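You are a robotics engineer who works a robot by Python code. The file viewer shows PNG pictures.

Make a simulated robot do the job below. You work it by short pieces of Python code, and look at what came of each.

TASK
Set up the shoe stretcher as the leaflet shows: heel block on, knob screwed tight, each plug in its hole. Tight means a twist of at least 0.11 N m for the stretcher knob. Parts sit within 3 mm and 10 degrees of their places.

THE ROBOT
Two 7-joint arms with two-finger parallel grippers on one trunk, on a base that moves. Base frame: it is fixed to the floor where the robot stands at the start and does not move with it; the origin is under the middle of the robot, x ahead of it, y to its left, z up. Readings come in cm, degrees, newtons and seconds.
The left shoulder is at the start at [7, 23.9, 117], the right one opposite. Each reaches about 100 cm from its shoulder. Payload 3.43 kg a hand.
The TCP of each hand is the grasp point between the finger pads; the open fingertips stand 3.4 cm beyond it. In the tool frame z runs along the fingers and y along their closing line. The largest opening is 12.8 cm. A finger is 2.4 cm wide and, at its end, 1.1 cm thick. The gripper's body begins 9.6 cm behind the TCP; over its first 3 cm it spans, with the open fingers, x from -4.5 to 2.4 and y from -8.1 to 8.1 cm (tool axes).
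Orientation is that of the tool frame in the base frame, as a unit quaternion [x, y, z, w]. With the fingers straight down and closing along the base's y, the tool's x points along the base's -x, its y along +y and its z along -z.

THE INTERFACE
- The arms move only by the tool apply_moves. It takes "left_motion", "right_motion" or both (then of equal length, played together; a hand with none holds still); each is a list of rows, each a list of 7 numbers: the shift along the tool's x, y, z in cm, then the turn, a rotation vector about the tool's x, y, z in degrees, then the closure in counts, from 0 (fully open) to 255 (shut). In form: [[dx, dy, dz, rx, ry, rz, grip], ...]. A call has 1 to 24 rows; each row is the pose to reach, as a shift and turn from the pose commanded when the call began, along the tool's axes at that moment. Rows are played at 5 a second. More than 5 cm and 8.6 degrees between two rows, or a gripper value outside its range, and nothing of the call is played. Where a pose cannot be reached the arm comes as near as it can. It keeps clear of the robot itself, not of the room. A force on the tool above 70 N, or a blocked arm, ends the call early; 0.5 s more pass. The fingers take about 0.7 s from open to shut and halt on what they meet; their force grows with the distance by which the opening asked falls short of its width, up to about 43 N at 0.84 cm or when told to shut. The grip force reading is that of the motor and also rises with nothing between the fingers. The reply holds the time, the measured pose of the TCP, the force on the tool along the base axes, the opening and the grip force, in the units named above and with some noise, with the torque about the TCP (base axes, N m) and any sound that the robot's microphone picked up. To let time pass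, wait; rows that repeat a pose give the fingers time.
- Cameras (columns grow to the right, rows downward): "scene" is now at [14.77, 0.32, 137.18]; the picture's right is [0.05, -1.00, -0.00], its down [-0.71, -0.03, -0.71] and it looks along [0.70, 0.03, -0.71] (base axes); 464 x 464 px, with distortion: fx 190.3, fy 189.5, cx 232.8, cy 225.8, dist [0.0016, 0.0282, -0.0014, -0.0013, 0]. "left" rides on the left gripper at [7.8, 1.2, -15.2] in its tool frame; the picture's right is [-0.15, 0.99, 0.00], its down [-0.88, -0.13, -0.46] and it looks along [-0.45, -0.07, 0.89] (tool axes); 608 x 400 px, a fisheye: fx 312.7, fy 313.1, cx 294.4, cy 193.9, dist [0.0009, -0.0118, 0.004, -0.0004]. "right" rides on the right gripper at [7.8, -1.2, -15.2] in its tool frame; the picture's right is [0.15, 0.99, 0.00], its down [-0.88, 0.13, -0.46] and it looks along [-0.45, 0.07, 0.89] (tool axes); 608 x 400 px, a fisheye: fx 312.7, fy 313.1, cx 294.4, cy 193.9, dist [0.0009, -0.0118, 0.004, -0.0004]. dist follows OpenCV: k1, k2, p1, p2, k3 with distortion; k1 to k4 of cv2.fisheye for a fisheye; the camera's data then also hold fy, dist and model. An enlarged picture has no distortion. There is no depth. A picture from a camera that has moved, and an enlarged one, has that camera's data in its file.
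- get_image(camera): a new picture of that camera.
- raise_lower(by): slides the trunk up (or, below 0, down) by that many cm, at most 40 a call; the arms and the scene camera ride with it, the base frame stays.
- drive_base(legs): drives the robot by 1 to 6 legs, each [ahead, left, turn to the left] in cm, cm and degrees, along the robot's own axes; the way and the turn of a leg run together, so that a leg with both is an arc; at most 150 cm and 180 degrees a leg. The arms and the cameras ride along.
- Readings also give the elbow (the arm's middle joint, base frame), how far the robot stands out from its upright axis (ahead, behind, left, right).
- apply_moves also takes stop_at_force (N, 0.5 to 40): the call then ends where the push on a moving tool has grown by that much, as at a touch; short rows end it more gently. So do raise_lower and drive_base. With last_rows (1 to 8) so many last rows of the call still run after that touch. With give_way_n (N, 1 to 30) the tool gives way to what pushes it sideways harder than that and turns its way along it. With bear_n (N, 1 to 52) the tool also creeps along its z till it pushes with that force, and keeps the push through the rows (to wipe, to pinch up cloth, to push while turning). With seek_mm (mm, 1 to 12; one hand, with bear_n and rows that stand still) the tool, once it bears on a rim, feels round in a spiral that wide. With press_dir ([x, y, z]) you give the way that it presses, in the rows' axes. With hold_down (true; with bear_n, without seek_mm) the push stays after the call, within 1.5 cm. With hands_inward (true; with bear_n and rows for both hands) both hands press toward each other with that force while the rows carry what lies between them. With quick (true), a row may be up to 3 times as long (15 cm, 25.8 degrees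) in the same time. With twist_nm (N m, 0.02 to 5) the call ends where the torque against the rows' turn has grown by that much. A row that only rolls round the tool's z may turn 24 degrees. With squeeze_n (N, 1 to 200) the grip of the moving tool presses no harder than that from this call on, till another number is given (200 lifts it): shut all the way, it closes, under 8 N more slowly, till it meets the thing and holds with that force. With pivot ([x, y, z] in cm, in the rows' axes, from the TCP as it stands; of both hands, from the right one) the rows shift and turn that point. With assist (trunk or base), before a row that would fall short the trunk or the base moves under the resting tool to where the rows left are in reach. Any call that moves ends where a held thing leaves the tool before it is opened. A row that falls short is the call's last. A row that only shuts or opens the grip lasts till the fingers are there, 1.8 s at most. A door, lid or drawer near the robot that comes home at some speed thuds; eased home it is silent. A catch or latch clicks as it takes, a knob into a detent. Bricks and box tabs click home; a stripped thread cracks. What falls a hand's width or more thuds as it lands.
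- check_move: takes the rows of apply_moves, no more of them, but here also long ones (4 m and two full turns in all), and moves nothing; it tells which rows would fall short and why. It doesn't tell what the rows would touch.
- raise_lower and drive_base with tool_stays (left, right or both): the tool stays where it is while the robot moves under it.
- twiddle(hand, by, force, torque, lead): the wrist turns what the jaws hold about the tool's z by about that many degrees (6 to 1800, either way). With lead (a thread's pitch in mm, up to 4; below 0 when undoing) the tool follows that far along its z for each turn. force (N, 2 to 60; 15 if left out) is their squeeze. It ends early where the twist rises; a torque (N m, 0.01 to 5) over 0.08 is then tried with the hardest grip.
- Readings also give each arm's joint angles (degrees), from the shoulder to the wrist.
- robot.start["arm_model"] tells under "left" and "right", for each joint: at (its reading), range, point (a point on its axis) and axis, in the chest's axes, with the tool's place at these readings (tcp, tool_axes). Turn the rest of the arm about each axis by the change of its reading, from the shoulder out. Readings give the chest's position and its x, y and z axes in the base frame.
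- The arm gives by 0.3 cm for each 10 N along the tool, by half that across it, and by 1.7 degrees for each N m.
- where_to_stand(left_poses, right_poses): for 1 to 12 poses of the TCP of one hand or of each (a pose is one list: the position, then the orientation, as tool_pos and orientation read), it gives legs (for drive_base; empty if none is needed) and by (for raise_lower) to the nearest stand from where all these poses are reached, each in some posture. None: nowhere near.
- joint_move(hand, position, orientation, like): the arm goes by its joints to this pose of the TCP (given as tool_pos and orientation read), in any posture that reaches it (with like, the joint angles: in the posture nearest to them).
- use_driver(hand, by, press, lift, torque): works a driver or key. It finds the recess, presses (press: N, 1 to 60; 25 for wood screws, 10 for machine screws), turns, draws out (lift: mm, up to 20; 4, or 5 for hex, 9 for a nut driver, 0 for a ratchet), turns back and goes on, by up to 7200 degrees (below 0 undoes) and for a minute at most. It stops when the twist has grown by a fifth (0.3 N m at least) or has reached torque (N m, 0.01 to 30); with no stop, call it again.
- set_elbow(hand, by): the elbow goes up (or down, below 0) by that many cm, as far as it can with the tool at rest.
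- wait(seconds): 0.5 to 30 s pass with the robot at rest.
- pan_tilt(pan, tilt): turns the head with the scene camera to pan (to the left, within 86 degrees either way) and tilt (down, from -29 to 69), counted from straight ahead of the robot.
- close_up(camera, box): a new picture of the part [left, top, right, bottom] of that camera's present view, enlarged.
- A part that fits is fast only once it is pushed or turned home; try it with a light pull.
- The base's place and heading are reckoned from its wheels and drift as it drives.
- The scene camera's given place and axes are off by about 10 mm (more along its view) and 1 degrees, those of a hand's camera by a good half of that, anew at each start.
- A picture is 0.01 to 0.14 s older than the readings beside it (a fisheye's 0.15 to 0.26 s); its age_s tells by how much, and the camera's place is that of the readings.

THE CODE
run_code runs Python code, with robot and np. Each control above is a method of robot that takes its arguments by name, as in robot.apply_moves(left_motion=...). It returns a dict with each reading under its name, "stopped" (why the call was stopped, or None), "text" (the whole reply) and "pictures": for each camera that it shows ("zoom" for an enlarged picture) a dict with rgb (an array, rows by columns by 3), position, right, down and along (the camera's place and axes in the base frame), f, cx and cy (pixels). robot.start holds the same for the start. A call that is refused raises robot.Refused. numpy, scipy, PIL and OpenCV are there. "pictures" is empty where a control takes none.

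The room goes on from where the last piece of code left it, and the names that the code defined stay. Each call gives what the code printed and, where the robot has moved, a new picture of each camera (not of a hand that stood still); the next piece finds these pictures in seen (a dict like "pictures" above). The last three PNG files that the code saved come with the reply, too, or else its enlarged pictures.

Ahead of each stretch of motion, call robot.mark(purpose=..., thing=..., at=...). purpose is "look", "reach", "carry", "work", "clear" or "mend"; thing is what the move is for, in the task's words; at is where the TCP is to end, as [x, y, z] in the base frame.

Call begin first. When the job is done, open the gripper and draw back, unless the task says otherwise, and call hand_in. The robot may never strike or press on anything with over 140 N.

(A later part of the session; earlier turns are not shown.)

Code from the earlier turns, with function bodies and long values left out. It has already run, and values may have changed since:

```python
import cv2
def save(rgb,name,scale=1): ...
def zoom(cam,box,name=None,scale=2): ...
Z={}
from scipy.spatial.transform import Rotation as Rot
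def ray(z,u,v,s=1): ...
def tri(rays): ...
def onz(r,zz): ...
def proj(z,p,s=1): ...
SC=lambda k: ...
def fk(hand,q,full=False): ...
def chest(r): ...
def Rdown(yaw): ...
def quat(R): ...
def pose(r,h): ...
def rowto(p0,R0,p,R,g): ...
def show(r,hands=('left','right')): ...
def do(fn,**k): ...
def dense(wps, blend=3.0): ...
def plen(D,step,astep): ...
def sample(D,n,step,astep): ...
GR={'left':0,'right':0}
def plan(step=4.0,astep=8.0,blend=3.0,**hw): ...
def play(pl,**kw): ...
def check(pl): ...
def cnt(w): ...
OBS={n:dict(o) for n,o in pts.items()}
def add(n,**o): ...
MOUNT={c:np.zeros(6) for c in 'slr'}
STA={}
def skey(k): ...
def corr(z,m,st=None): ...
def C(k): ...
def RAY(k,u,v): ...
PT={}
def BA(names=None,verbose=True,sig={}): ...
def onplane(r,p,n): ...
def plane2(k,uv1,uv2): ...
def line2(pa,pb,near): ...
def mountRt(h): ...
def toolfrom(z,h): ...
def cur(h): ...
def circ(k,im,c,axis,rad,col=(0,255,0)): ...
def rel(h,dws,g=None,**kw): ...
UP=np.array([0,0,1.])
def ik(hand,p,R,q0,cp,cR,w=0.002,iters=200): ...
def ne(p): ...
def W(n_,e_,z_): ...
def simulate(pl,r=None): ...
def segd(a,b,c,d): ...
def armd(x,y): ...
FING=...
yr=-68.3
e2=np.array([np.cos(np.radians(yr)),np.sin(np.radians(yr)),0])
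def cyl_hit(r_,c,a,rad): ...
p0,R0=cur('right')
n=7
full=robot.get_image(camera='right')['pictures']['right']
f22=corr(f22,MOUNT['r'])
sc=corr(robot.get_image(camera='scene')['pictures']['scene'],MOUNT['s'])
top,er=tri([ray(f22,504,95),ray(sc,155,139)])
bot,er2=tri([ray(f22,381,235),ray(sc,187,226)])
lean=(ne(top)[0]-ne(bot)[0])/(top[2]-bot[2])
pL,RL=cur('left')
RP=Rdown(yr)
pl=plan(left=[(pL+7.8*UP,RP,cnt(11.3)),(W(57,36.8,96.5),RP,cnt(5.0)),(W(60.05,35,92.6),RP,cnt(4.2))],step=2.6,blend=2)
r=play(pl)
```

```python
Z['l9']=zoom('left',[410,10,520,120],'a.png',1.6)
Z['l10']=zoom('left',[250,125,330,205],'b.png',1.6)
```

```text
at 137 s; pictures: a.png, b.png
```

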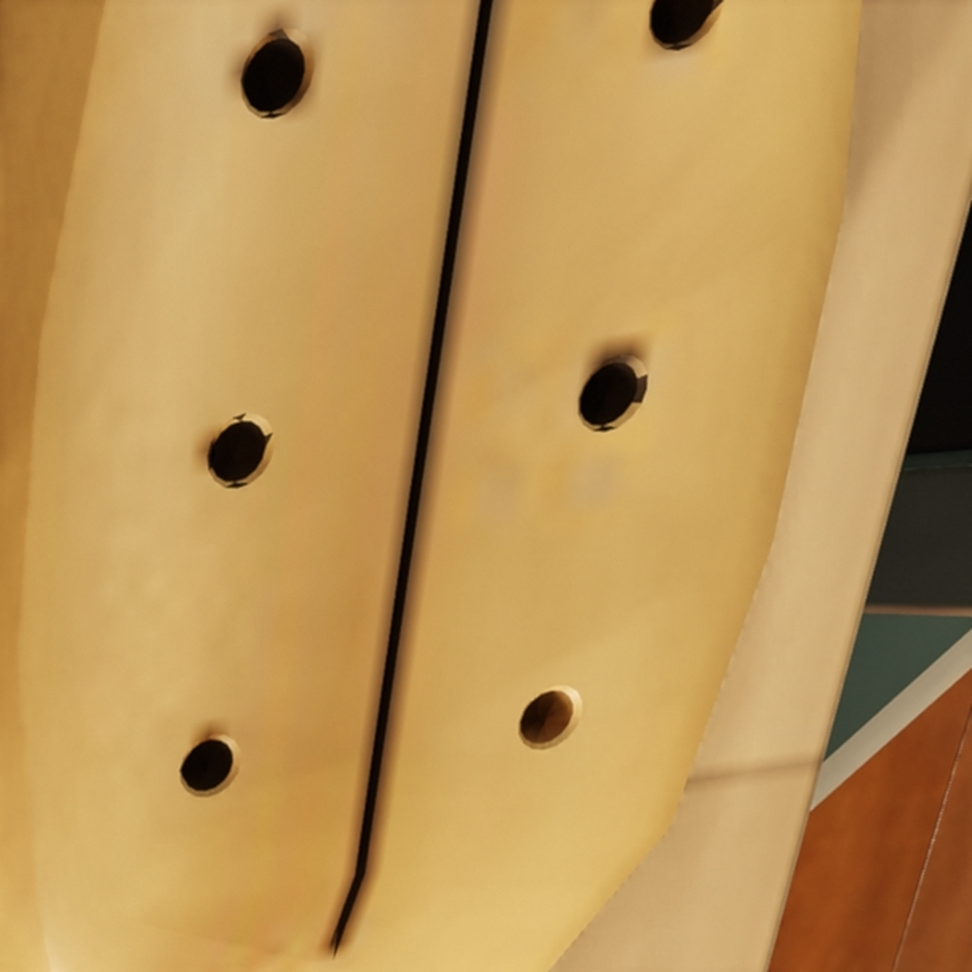

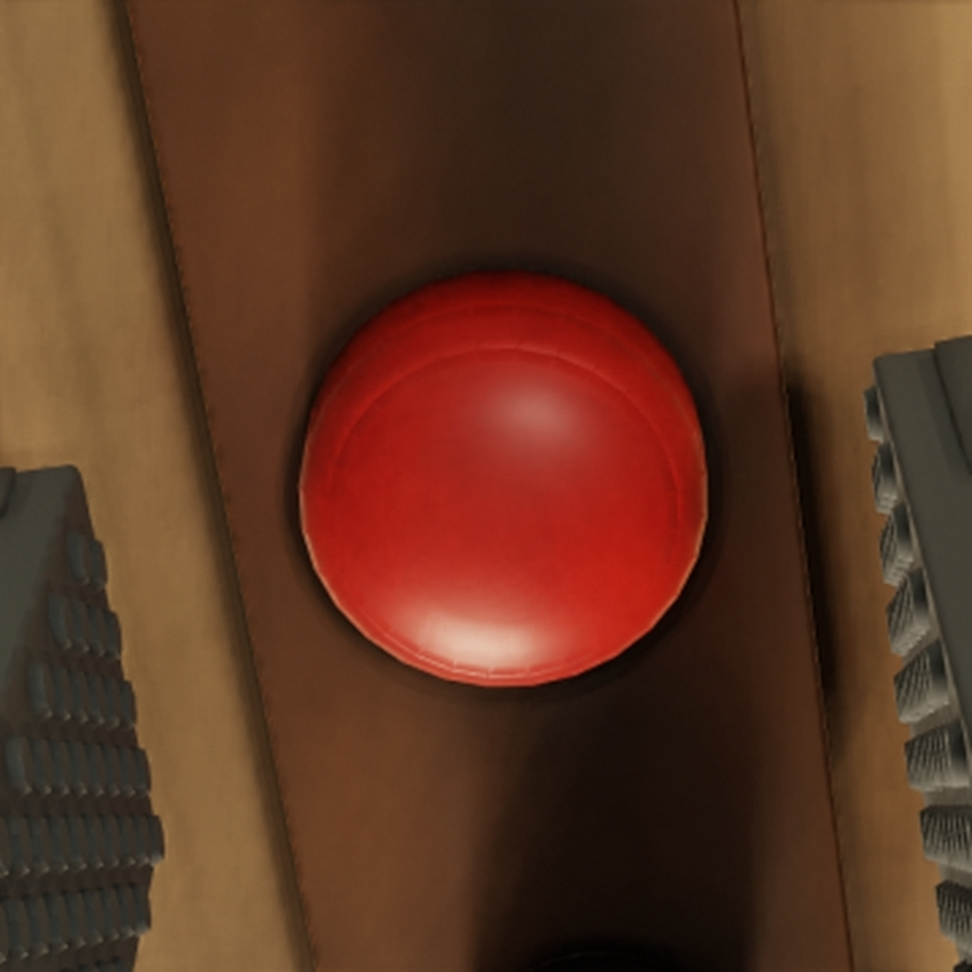

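```python
add('Ntoe3',l9=(550,717),s29=(389,519));add('Nmid3',l9=(613,393),s29=(551,444));add('Ftoe3',l9=(210,765),s29=(347,369));add('Fmid3',l9=(240,450),s29=(503,299));add('Fheel3',l9=(274,75),s29=(654,234))
add('hFR2',l8=(273,70),s29=(387,16));add('hNR2',l8=(522,31),s29=(421,116),l5=(215,507));add('hFL2',l8=(429,882),s28=(173,462));add('hNL2',l8=(622,859),s28=(188,605),l5=(332,916))
add('blkR2',l8=(423,236),s28=(790,268));add('blkL2',l8=(509,766),s28=(307,463));add('red2',l10=(503,478));add('T22',l8=(749,295),s28=(775,535));add('pT2',l9=(686,781),s29=(406,816))
tl=cur('left')
FING+=[('l10',(77,466),1,-2.1,tl),('l10',(875,359),1,2.1,tl)]
BA(verbose=False)
for n in PT:
    if n.endswith('3') or n in('hFR2','hNR2','hFL2','hNL2','blkR2','blkL2','red2','T22','pT2'): print(n,PT[n],ne(PT[n]))
for s in STA: print(s[:2],STA[s])
print('red dia',np.linalg.norm(onz(RAY('l10',299,490),86.8)-onz(RAY('l10',708,490),86.8)),'black dia',np.linalg.norm(onz(RAY('l8',357,236),86.8)-onz(RAY('l8',489,236),86.8)))
print('hole dia',np.linalg.norm(onz(RAY('l7',562,796),89.65)-onz(RAY('l7',596,796),89.65)),np.linalg.norm(onz(RAY('l7',566,796),89.6)-onz(RAY('l7',592,796),89.6)))
```

```text
cost 163.93238646280636 n 408 {'s': array([-0.12,  0.46,  0.13, -0.14,  0.01,  0.1 ]), 'l': array([ 0.13, -0.12,  0.04,  0.29,  0.2 , -0.32]), 'r': array([ 0.31,  0.27, -0.56,  0.08, -0.03,  0.62])} finger [1.17 0.09]
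T3 [ 71.72 -43.72  85.05] [51.25 66.55 85.05]
red2 [ 68.54 -10.99  86.71] [60.03 34.85 86.71]
blkR2 [ 70.19 -15.16  86.74] [60.07 39.34 86.74]
hFR2 [ 72.75 -16.78  86.14] [61.88 41.77 86.14]
pT2 [ 52.64 -20.38  86.25] [41.82 37.91 86.25]
T22 [ 64.97 -15.2   85.05] [55.19 37.5  85.05]
Ntoe3 [ 57.24 -20.42  89.56] [46.1  39.6  89.56]
Nmid3 [ 58.41 -23.39  89.58] [46.12 42.79 89.58]
Ftoe3 [ 60.76 -19.04  89.57] [49.88 39.57 89.57]
Fmid3 [ 61.94 -22.01  89.61] [49.92 42.77 89.61]
Fheel3 [ 63.11 -24.97  89.57] [49.95 45.96 89.57]
hNR2 [ 69.45 -18.12  86.28] [58.32 41.83 86.28]
hFL2 [67.61 -3.8  86.18] [61.75 27.81 86.18]
hNL2 [64.29 -5.11 86.19] [58.18 27.84 86.19]
blkL2 [66.84 -6.77 86.66] [59.96 30.3  86.66]
('l', (np.float64(58.51), np.float64(13.58), np.float64(132.04))) [-0.05  0.01  0.01 -0.04 -0.04 -0.01]
('r', (np.float64(35.15), np.float64(-31.03), np.float64(126.73))) [ 0.03 -0.    0.    0.05  0.02  0.01]
('r', (np.float64(65.26), np.float64(-3.76), np.float64(115.32))) [-0.03 -0.03 -0.01  0.02 -0.02 -0.05]
('s', (np.float64(14.77), np.float64(0.32), np.float64(137.18))) [-0.    0.01 -0.03  0.01  0.05 -0.  ]
('s', (np.float64(14.86), np.float64(0.46), np.float64(137.4))) [ 0.01 -0.   -0.    0.    0.02 -0.03]
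('l', (np.float64(59.76), np.float64(-26.08), np.float64(120.98))) [ 0.02  0.09 -0.02 -0.08  0.07 -0.1 ]
('r', (np.float64(79.0), np.float64(-73.48), np.float64(110.7))) [-0.01 -0.   -0.01 -0.   -0.02  0.02]
('s', (np.float64(31.93), np.float64(-40.17), np.float64(136.78))) [-0.02 -0.01  0.04  0.   -0.03 -0.  ]
('l', (np.float64(70.21), np.float64(-18.78), np.float64(107.84))) [-0.01 -0.06  0.01  0.11 -0.08  0.05]
('s', (np.float64(31.92), np.float64(-40.06), np.float64(136.76))) [ 0.01  0.   -0.01 -0.02 -0.04  0.03]
red dia 2.5182192933665246 black dia 1.894434513042046
hole dia 0.7407868328887238 0.5683868912241515
at 137 s; pictures: none, as the robot has not moved
```

```python
del OBS['pT2']['l9'];BA(verbose=False)
for n in ('red2','blkR2','blkL2','hNR2','hFL2','Nmid3','Ftoe3','Fheel3'): print(n,PT[n],ne(PT[n]))
def goto(h,p,R,g,fr=(0.35,0.7,0.92,1,1,1),**kw):
    p0,R0=cur(h);rv=Rot.from_matrix(R0.T@R).as_rotvec()
    return play({h:[(p0+(np.array(p)-p0)*f,R0@Rot.from_rotvec(rv*f).as_matrix(),g) for f in fr]},**kw)
def intool(k,uv,zz,h='left'):
    p0,R0=toolfrom(Z[k],h);z=corr(Z[k],MOUNT[k[0]]);return R0.T@(onz(ray(z,*uv,SC(k)),zz)-p0)
g=onz(ray(corr(Z['l10'],MOUNT['l']),503,478,1.6),86.7);print(g)
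G=np.array([g[0],g[1],89.75])
r=goto('left',G,RP,cnt(3.8));show(r,['left']);print(cur('left')[0])
Z['l11']=zoom('left',[250,135,330,215],'a.png',1.6)
Z['s30']=zoom('scene',[102,245,140,283],'b.png')
```

```text
cost 94.97587002558012 n 406 {'s': array([ 0.05,  0.57,  0.06, -0.04, -0.11,  0.12]), 'l': array([ 0.07, -0.11,  0.02,  0.31,  0.35, -0.34]), 'r': array([ 0.32,  0.27, -0.57,  0.07, -0.06,  0.57])} finger [1.17 0.09]
red2 [ 68.51 -10.98  86.73] [60.01 34.84 86.73]
blkR2 [ 70.18 -15.16  86.75] [60.06 39.33 86.75]
blkL2 [66.8  -6.76 86.69] [59.93 30.29 86.69]
hNR2 [ 69.44 -18.12  86.29] [58.31 41.83 86.29]
hFL2 [67.57 -3.79 86.21] [61.71 27.79 86.21]
Nmid3 [ 58.36 -23.44  89.6 ] [46.06 42.82 89.6 ]
Ftoe3 [ 60.72 -19.06  89.58] [49.83 39.58 89.58]
Fheel3 [ 63.08 -25.02  89.57] [49.9  45.99 89.57]
[ 68.47 -10.89  86.7 ]
t 138.1 stopped: None
left p [ 68.7  -11.09  89.75] x [0.368, -0.93, 0.002] z [0.002, -0.001, -1.0] F [-0.3, 0.7, 2.0] T [0.04, 0.0, 0.01] w 3.77 gf 0.0 q [101.2, 24.9, -111.2, 103.5, -83.8, 71.6, -14.3] elb [46.91, 12.77, 123.77]
[ 68.56 -11.04  89.68]
at 138 s; pictures: scene, left, a.png, b.png
```

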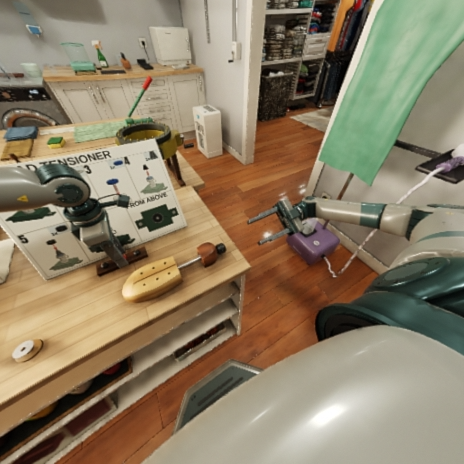

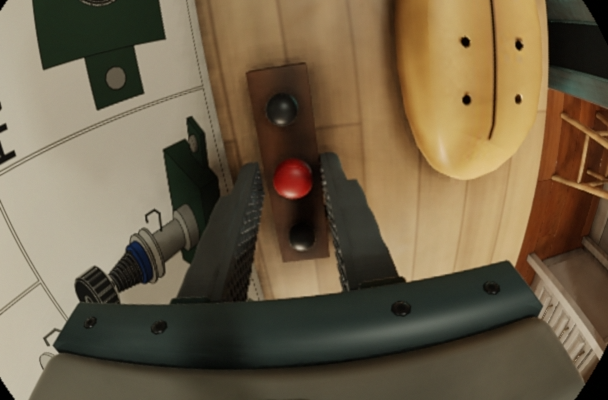

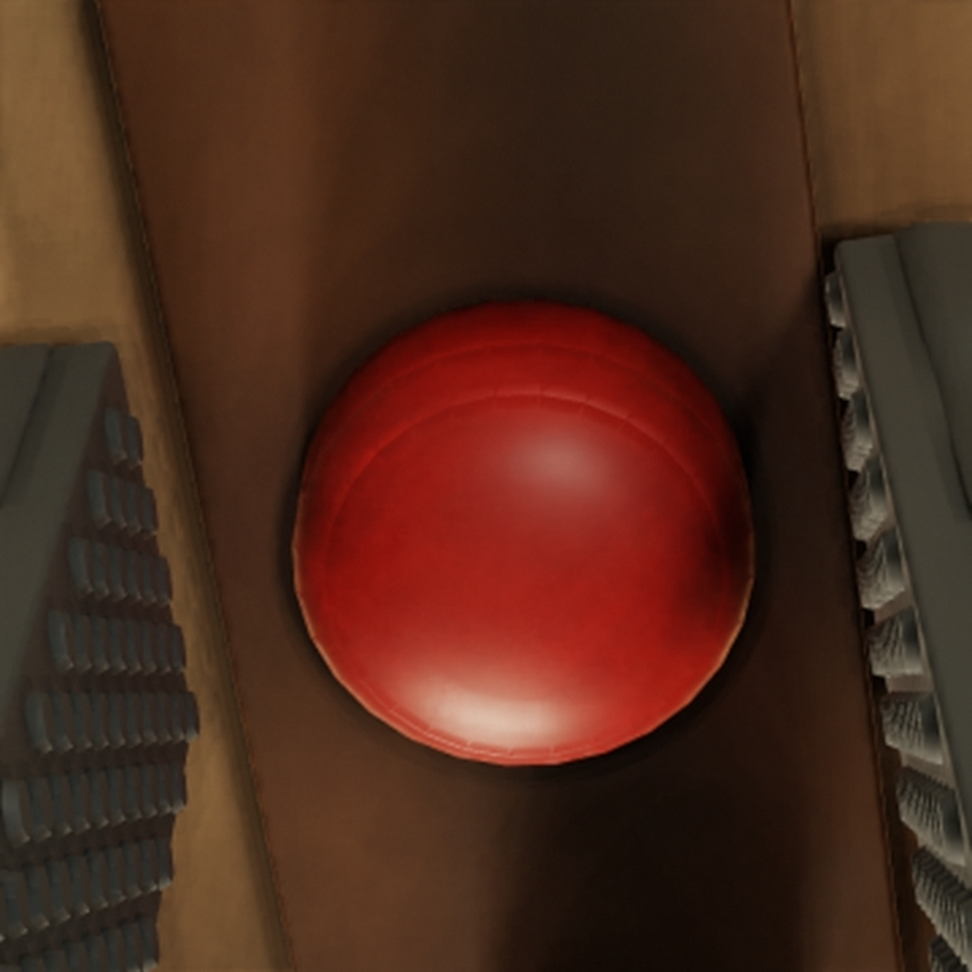

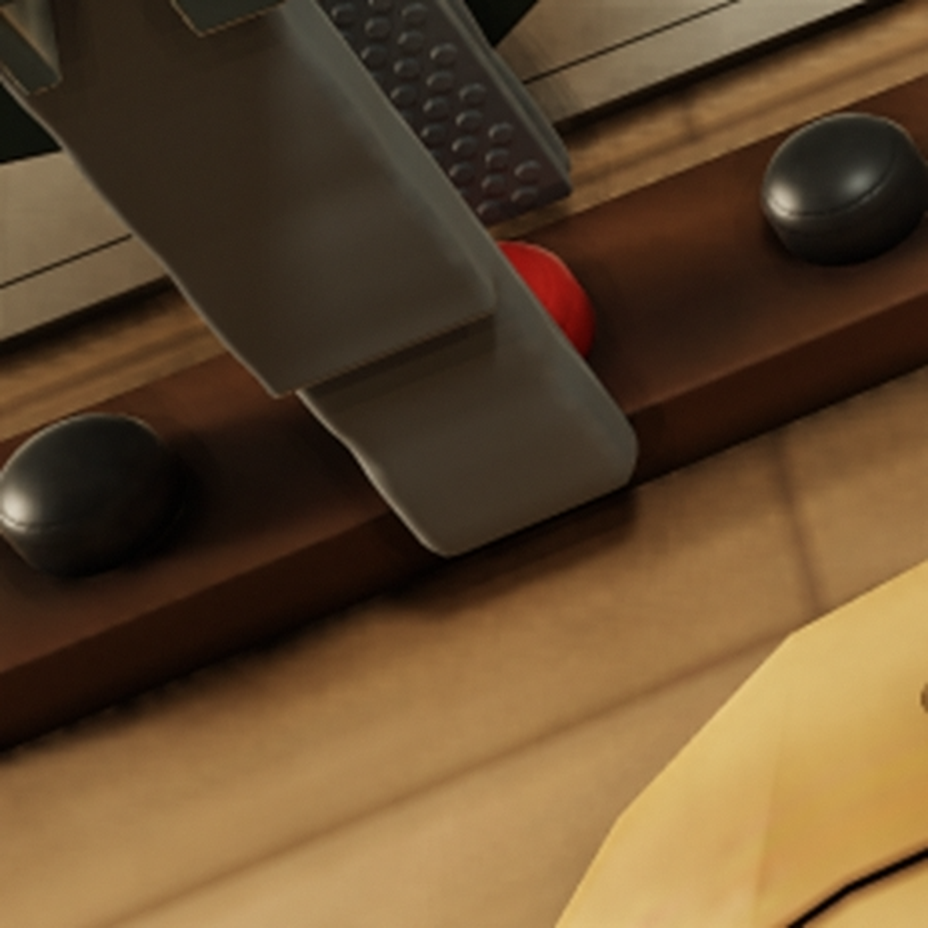

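```python
print(r.get('left_mean force'))
c=intool('l11',(523,533),86.7);print(c)
row=[float(c[0]),float(c[1]),-0.13,0,0,0]
r=do(robot.apply_moves,left_motion=[row+[cnt(3.6)],row+[cnt(3.3)],row+[255],row+[255]],squeeze_n=15);GR['left']=255
show(r,['left']);print(cur('left')[0],r.get('left_mean force'))
Z['l12']=zoom('left',[250,135,330,215],'a.png',1.6)
```

```text
[0.36, 0.24, 0.72]
[-0.08  0.09  2.98]
t 140.2 stopped: None
left p [ 68.56 -11.05  89.92] x [0.372, -0.928, -0.004] z [-0.006, 0.002, -1.0] F [0.2, 0.0, -0.4] T [0.01, 0.02, 0.0] w 2.41 gf 12.0 q [101.3, 24.9, -111.1, 103.4, -83.4, 72.1, -14.3] elb [46.91, 12.77, 123.77]
[ 68.46 -10.92  89.93] [0.2, -0.01, -0.11]
at 140 s; pictures: scene, left, a.png
```

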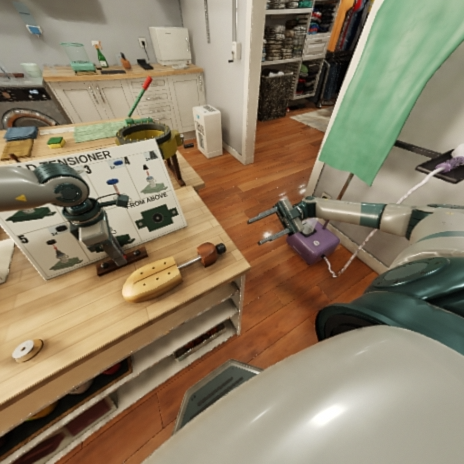

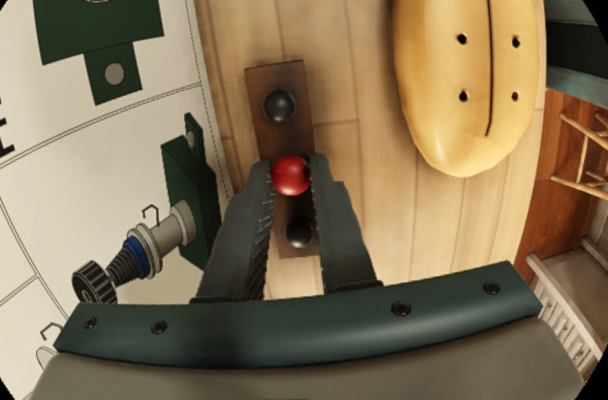

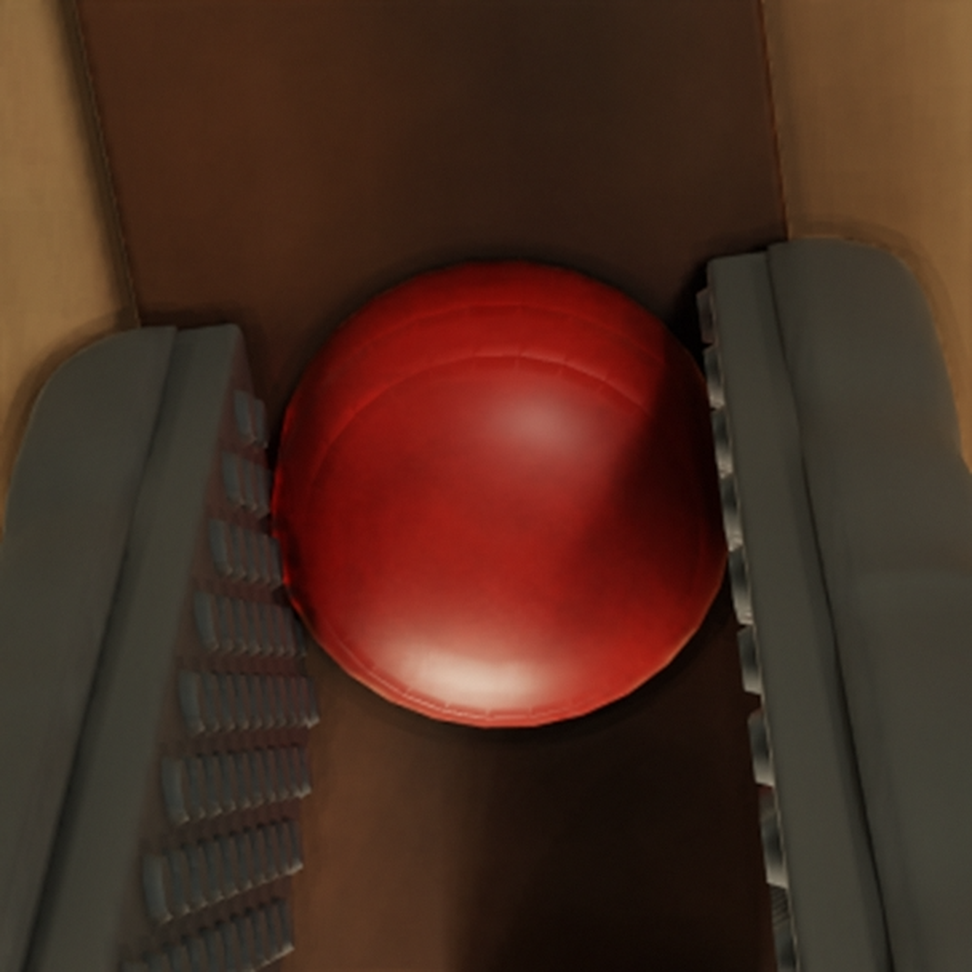

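```python
PIN=intool('l12',(499,493),86.7);print(PIN)
pL,RL=cur('left');RG=RL.copy()
H=PT['Nmid3'].copy();H[2]=89.6
def over(H,h_,R): return H+(0.5+h_)*UP-R@PIN
tgt=over(H,2.0,RG);print(tgt)
robot.mark(purpose='carry',thing='red plug',at=over(H,0,RG).tolist())
pre=[(pL+z_*UP,RG,255) for z_ in (0.3,0.8,1.6)]
D=dense([(pL+1.6*UP,RG,255),(pL+7*UP,RG,255),(tgt+1.6*UP,RG,255),(tgt,RG,255)],1.8)
s=sample(D,11,2.5,8)
r=play({'left':pre+s+[s[-1]]*2});show(r,['left']);print(cur('left')[0])
Z['l13']=zoom('left',[205,70,365,230],'a.png',1.6)
Z['s31']=zoom('scene',[125,245,185,305],'b.png')
Z['s32']=zoom('scene',[90,235,150,295],'c.png')
```

```text
[ 0.07 -0.03  3.23]
[ 58.32 -23.4   95.33]
t 143.5 stopped: None
left p [ 58.34 -23.42  95.27] x [0.372, -0.928, -0.004] z [-0.006, 0.002, -1.0] F [0.6, 0.2, 0.3] T [0.0, 0.02, 0.0] w 2.41 gf 11.8 q [108.4, 16.7, -106.7, 122.7, -80.6, 71.5, 12.1] elb [49.29, 7.75, 129.36]
[ 58.28 -23.24  95.31]
at 144 s; pictures: scene, left, a.png, b.png, c.png
```

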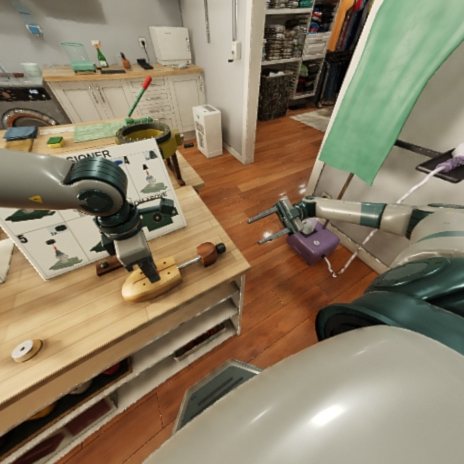

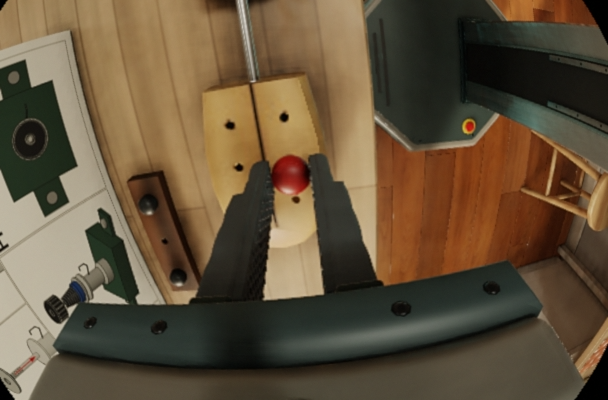

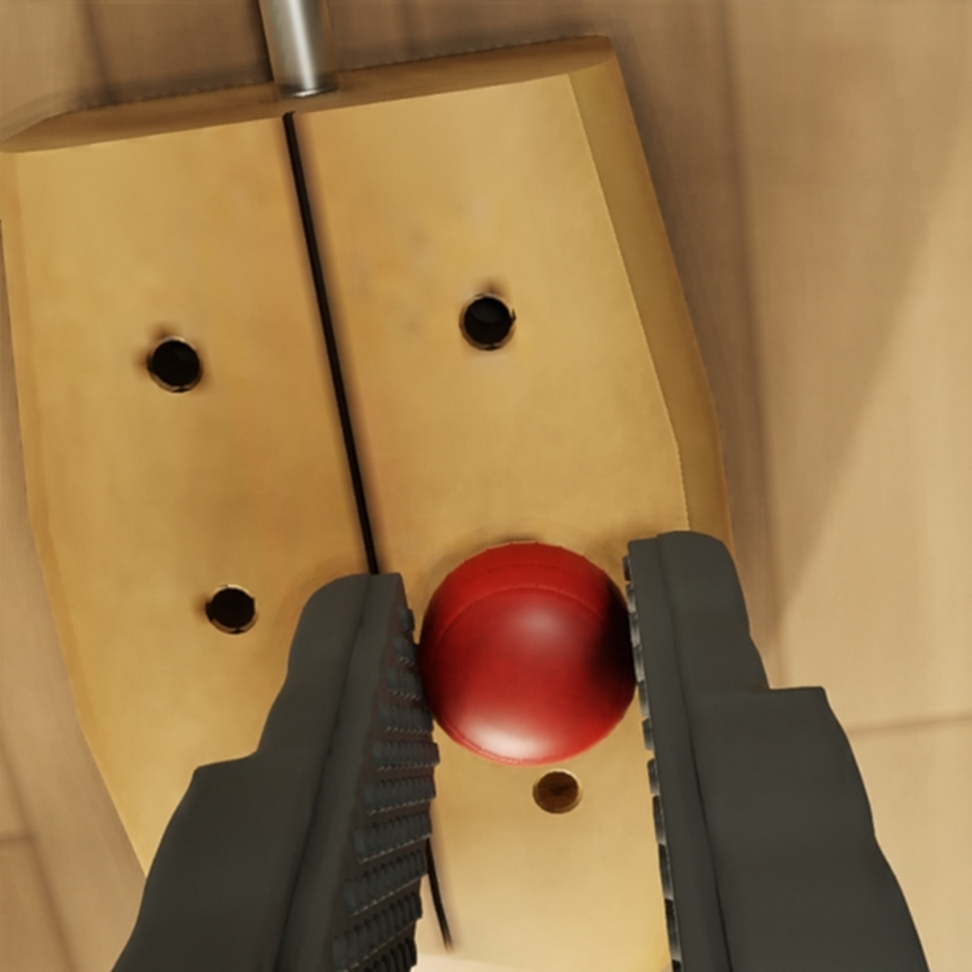

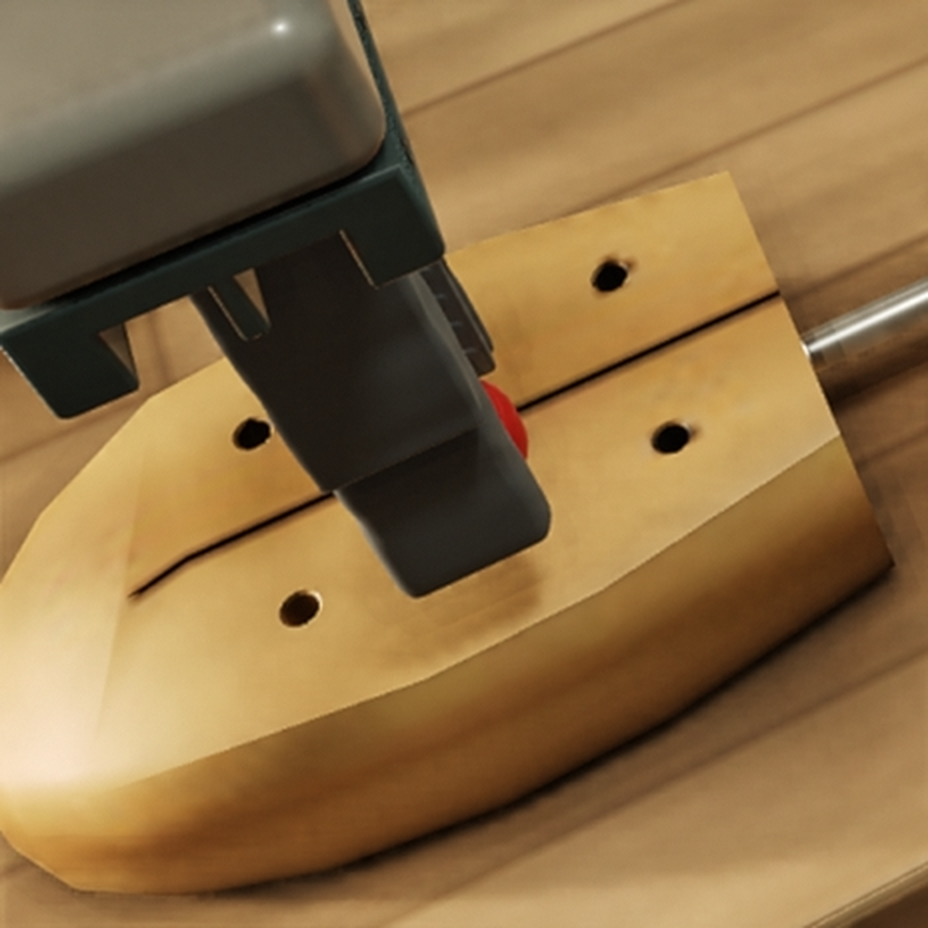

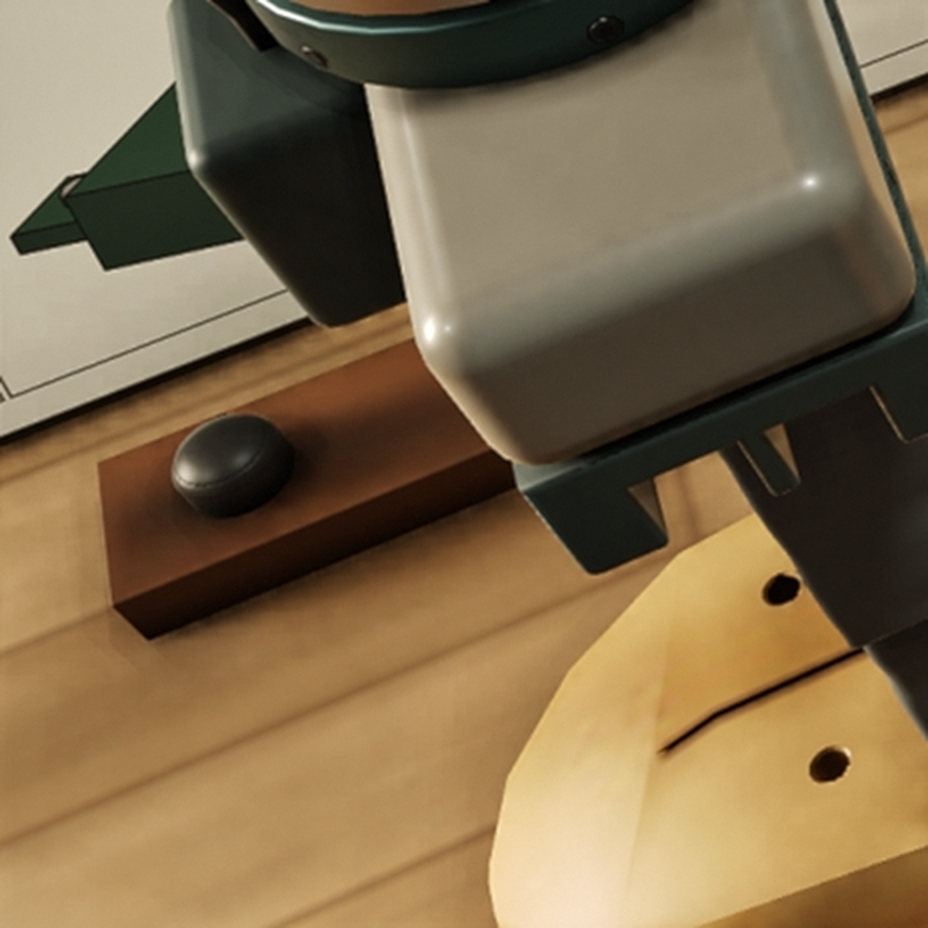

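```python
Z['l14']=zoom('left',[250,135,330,215],'a.png',1.6)
Z['l15']=zoom('left',[115,165,215,295],'b.png',1.6)
a=intool('l13',(488,321),89.6);b=intool('l13',(557,791),89.6);c=intool('l13',(175,364),89.6);d=intool('l13',(232,609),89.6)
print(a,b,c,d,np.linalg.norm(a-b),np.linalg.norm(a-c),np.linalg.norm(c-d));m=(a+b)/2;print('hole in tool',m,'pin',PIN,'diff',m-PIN)
p0,R0=cur('left');print(p0+R0@m,H)
```

```text
[ 3.32 -0.03  5.69] [-3.02 -0.08  5.73] [ 3.34 -3.8   5.68] [ 0.17 -3.82  5.7 ] 6.338367936883194 3.769946187117699 3.168923852552926
hole in tool [ 0.15 -0.06  5.71] pin [ 0.07 -0.03  3.23] diff [ 0.08 -0.03  2.48]
[ 58.37 -23.34  89.6 ] [ 58.36 -23.44  89.6 ]
at 144 s; pictures: a.png, b.png
```

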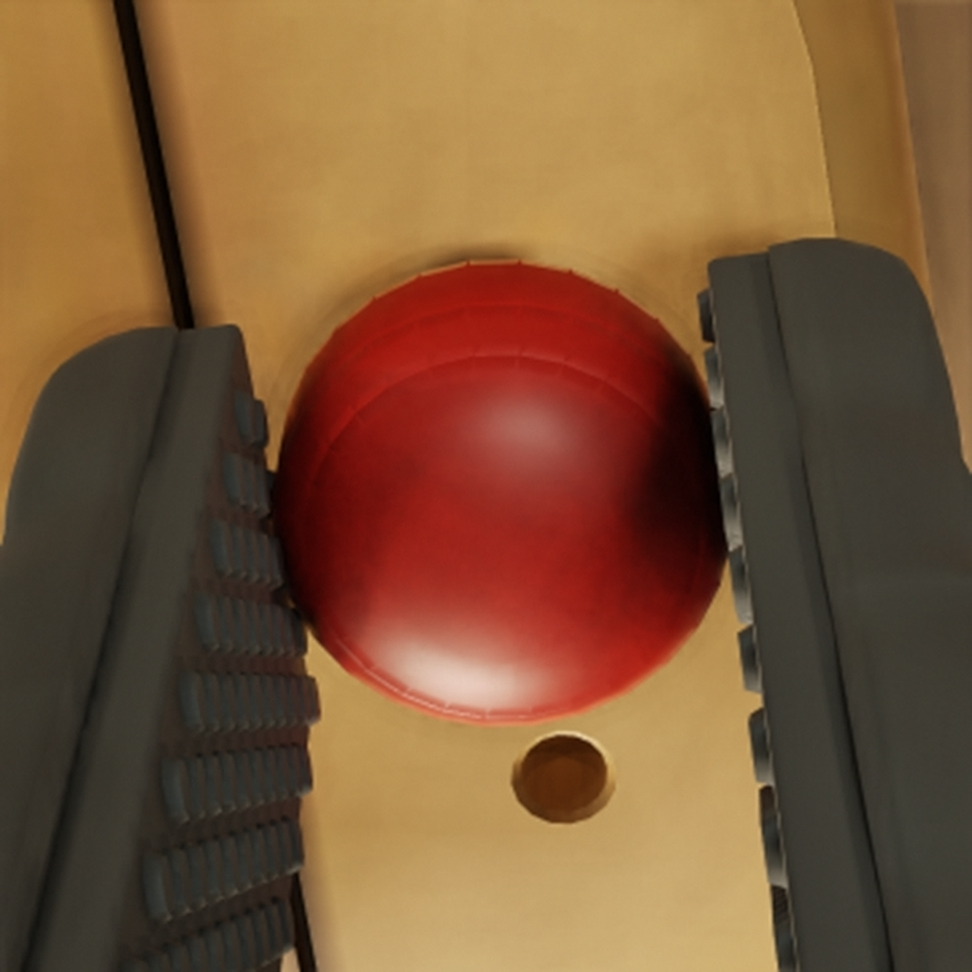

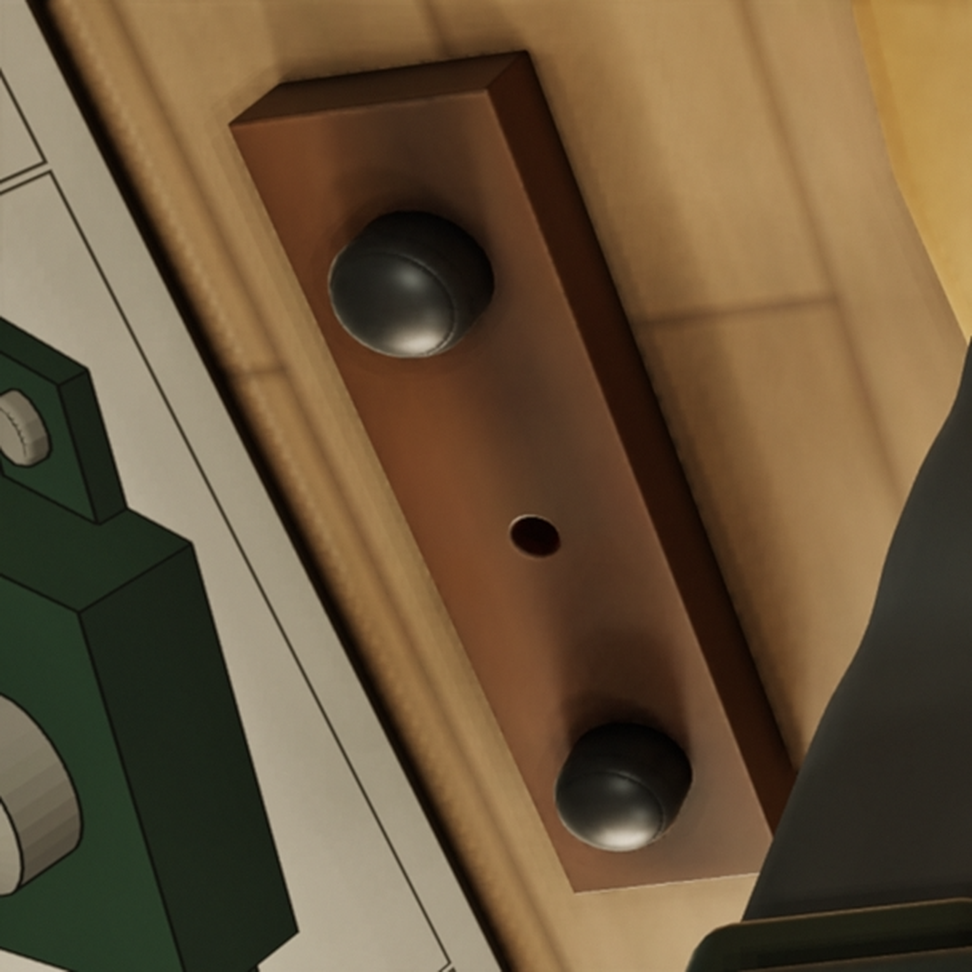

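```python
def insert(dx,dy,zs,f=4):
    rows=[[float(dx),float(dy),float(z_),0,0,0,255] for z_ in zs]
    r=do(robot.apply_moves,left_motion=rows,stop_at_force=f);show(r,['left'])
    r=do(robot.wait,seconds=0.5);p,R=cur('left');print('F',r['left_ft_force'],'p',p,'base above top',(p+R@PIN)[2]-0.5-89.6);return r
r=insert(0.08,-0.03,[0.3,0.6,0.8,1.0,1.15,1.3,1.45,1.6,1.75,1.9,2.05,2.2,2.3])
Z['l14']=zoom('left',[205,70,365,230],'a.png',1.6)
Z['s31']=zoom('scene',[135,255,175,295],'b.png')
```

```text
t 145.8 stopped: stopped in row 9 (left hand): the force on the tool changed by as much as was asked; the commanded pose now lies on the row's line, as far along as the tool got
left p [ 58.38 -23.58  94.09] x [0.372, -0.928, -0.004] z [-0.006, 0.002, -1.0] F [0.7, -1.5, -0.6] T [0.01, -0.01, 0.0] w 2.41 gf 11.9 q [107.2, 16.2, -107.3, 122.3, -81.9, 71.1, 12.4] elb [49.82, 7.67, 128.5]
F [-0.1, 0.4, 0.0] p [ 58.44 -23.57  94.15] base above top 0.8220314736206831
at 146 s; pictures: scene, left, a.png, b.png
```

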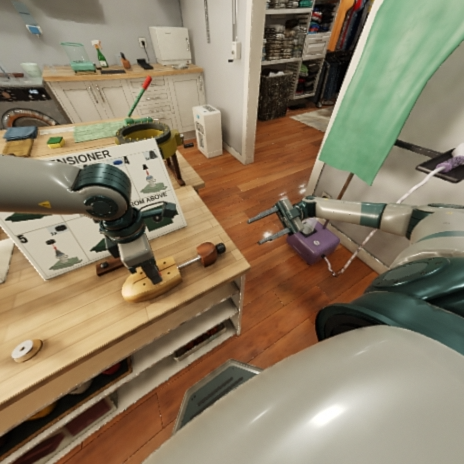

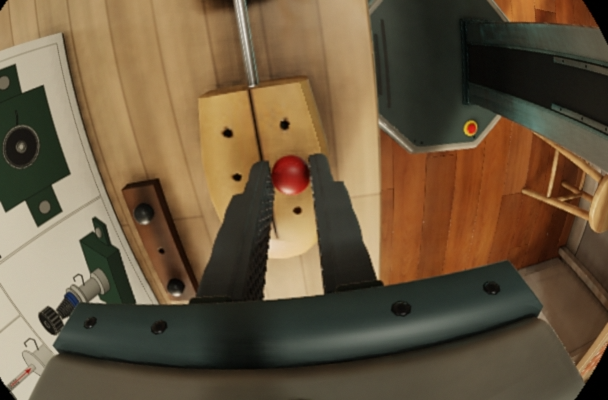

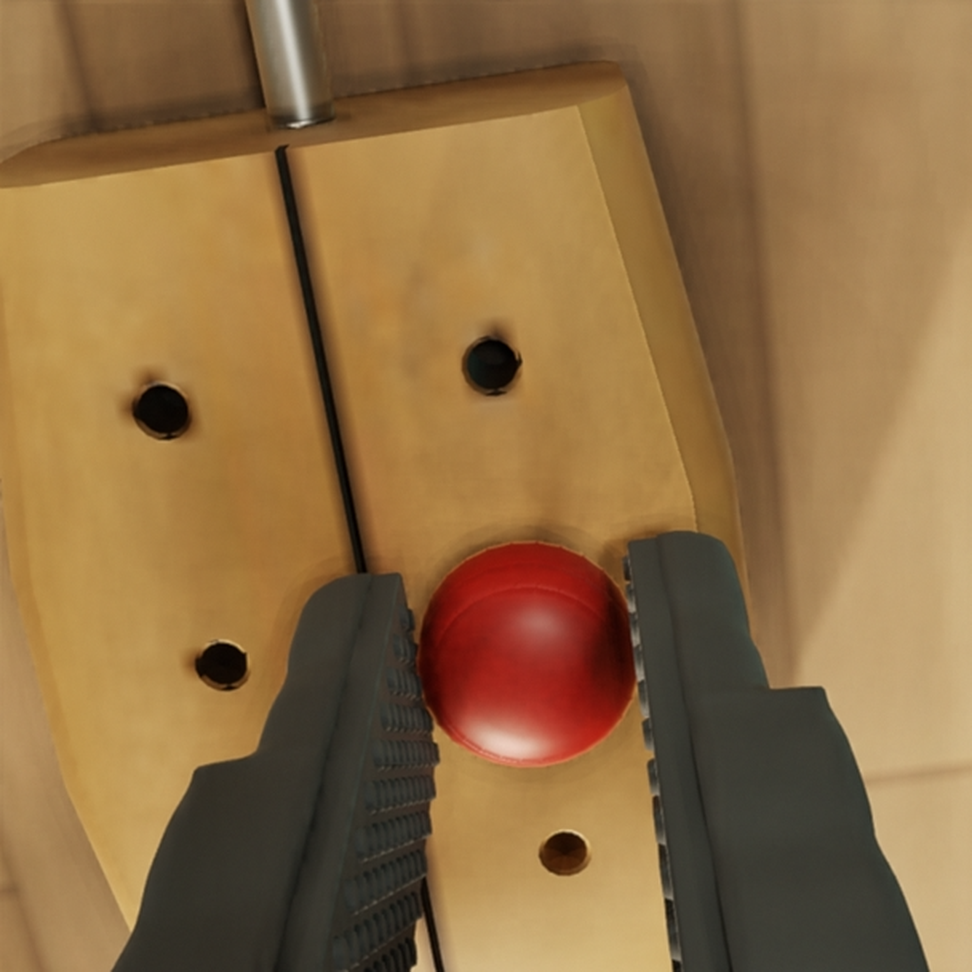

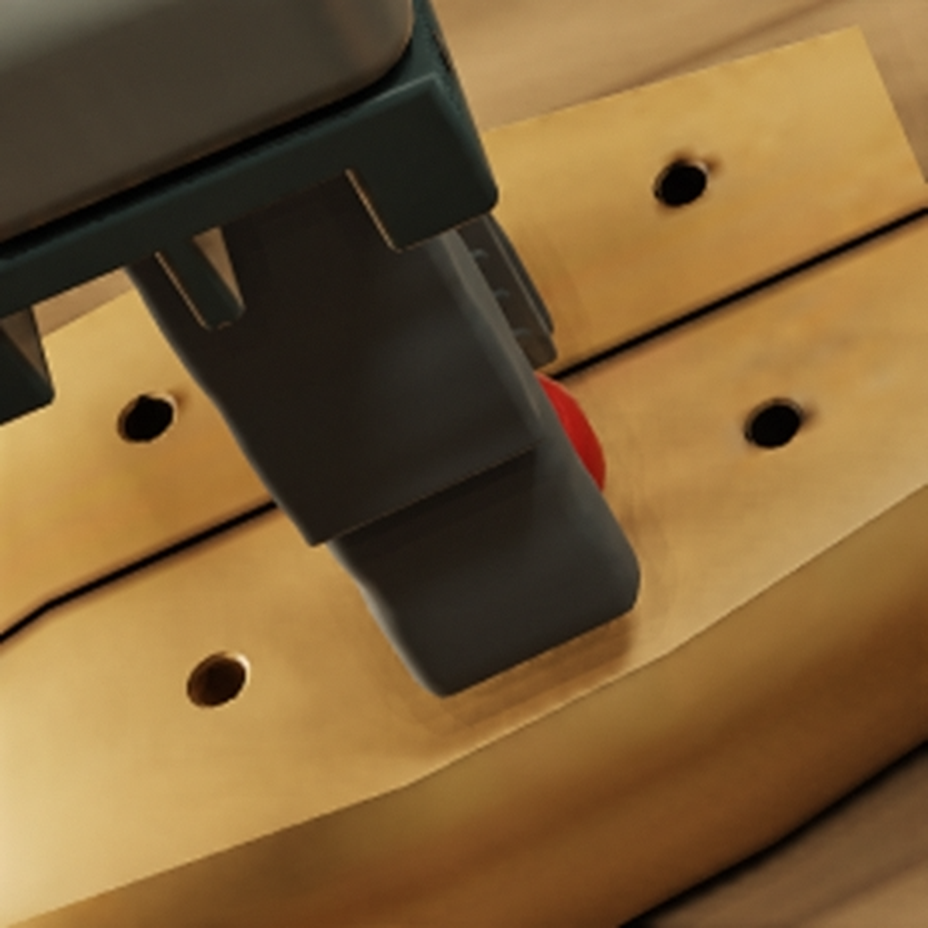

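```python
a=intool('l14',(492,365),89.6);b=intool('l14',(565,852),89.6);c=intool('l14',(162,410),89.6);d=intool('l14',(222,664),89.6)
print(a,b,c,d,np.linalg.norm(a-b),np.linalg.norm(a-c),np.linalg.norm(c-d));m=(a+b)/2;print('hole in tool',m,'pin',PIN,'diff',m-PIN)
p0,R0=cur('left');print(p0+R0@m,H)
Z['l16']=zoom('left',[250,135,330,215],'a.png',1.6)
```

```text
[3.08 0.01 4.54] [-3.31 -0.03  4.57] [ 3.09 -3.79  4.53] [-0.09 -3.82  4.54] 6.388597477068369 3.798519549405729 3.1869506925927547
hole in tool [-0.12 -0.01  4.56] pin [ 0.07 -0.03  3.23] diff [-0.19  0.02  1.32]
[ 58.38 -23.44  89.6 ] [ 58.36 -23.44  89.6 ]
at 146 s; pictures: a.png
```

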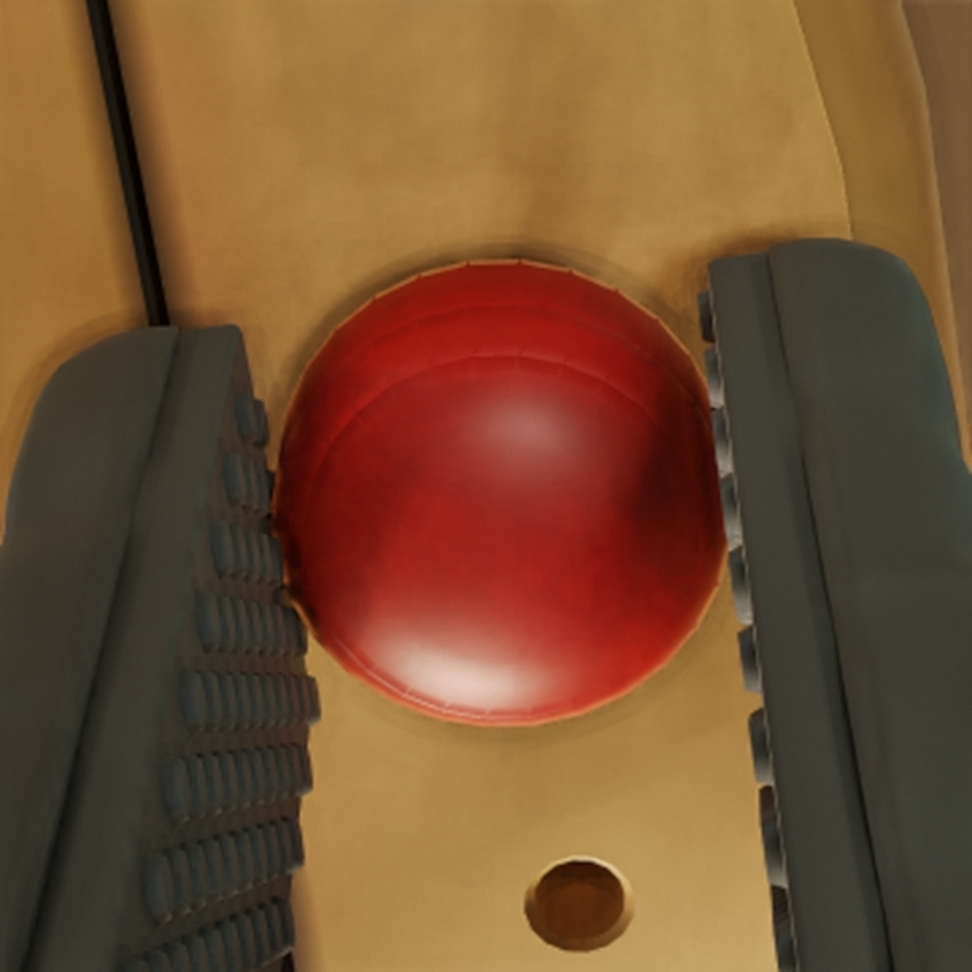

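```python
def holes_auto(name='a.png',box=[195,60,375,240],k='l14'):
    # dark hole centres near their predicted places, in the tool frame
    Z[k]=zoom('left',box,name,1.6);z=corr(Z[k],MOUNT['l']);im=Z[k]['rgb'].astype(float);out={}
    for n,p in HW.items():
        u=proj(z,p);rad=0.37/((p-z['position'])@z['along'])*z['f'];R_=int(rad*1.9)
        x0,y0=int(u[0])-R_,int(u[1])-R_
        if x0<0 or y0<0 or x0+2*R_>=608 or y0+2*R_>=608: continue
        pa=im[y0:y0+2*R_+1,x0:x0+2*R_+1,0];bd=np.r_[pa[0],pa[-1],pa[:,0],pa[:,-1]]
        if np.percentile(bd,8)<0.55*np.percentile(bd,90) or np.median(bd)<90: continue
        mk=(pa<0.5*(np.median(bd)+pa.min())*0.9).astype(np.uint8);nl,lb,st,ce=cv2.connectedComponentsWithStats(mk)
        if nl<2: continue
        i=1+np.argmax(st[1:,4])
        if st[i,4]<0.3*np.pi*rad**2: continue
        uv=((ce[i]+[x0,y0]+0.5)*1.6-0.5);out[n]=intool(k,uv,89.55)
    return out
HW={n:PT[n+'3'].copy() for n in('Ntoe','Nmid','Ftoe','Fmid','Fheel')};HW['Nheel']=HW['Nmid']+HW['Fheel']-HW['Fmid']
GRID={a+b:np.array([x,y]) for a,y in(('N',0),('F',-3.8)) for b,x in(('toe',-3.2),('mid',0),('heel',3.2))}
def offset(target,**k):
    o=holes_auto(**k);A=np.array([GRID[n] for n in o]);B=np.array([o[n][:2] for n in o])
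    th=0
    if len(o)>1:
        a=A-A.mean(0);b=B-B.mean(0);th=np.arctan2((a[:,0]*b[:,1]-a[:,1]*b[:,0]).sum(),(a*b).sum())
    R2=np.array([[np.cos(th),-np.sin(th)],[np.sin(th),np.cos(th)]]);m=B.mean(0)+R2@(GRID[target]-A.mean(0))
    print({n:(B[i]-(B.mean(0)+R2@(A[i]-A.mean(0)))).round(2).tolist() for i,n in enumerate(o)},'offset',m-PIN[:2]);return m-PIN[:2]
print(offset('Nmid',name=None))
r=do(robot.apply_moves,left_motion=[[-0.16,0.02,-0.02,0,0,0,255]]*3);print(r.get('left_mean force'),cur('left')[0])
d=offset('Nmid')
```

```text
{'Ntoe': [-0.01, -0.0], 'Fheel': [-0.01, 0.0], 'Nheel': [0.01, 0.0]} offset [-0.23 -0.  ]
[-0.23 -0.  ]
[-0.3, 0.14, 0.06] [ 58.17 -23.42  94.23]
{'Ntoe': [-0.02, 0.0], 'Fmid': [-0.0, -0.01], 'Fheel': [-0.0, -0.0], 'Nheel': [0.02, 0.01]} offset [-0.1 -0.1]
at 147 s; pictures: scene, a.png
```

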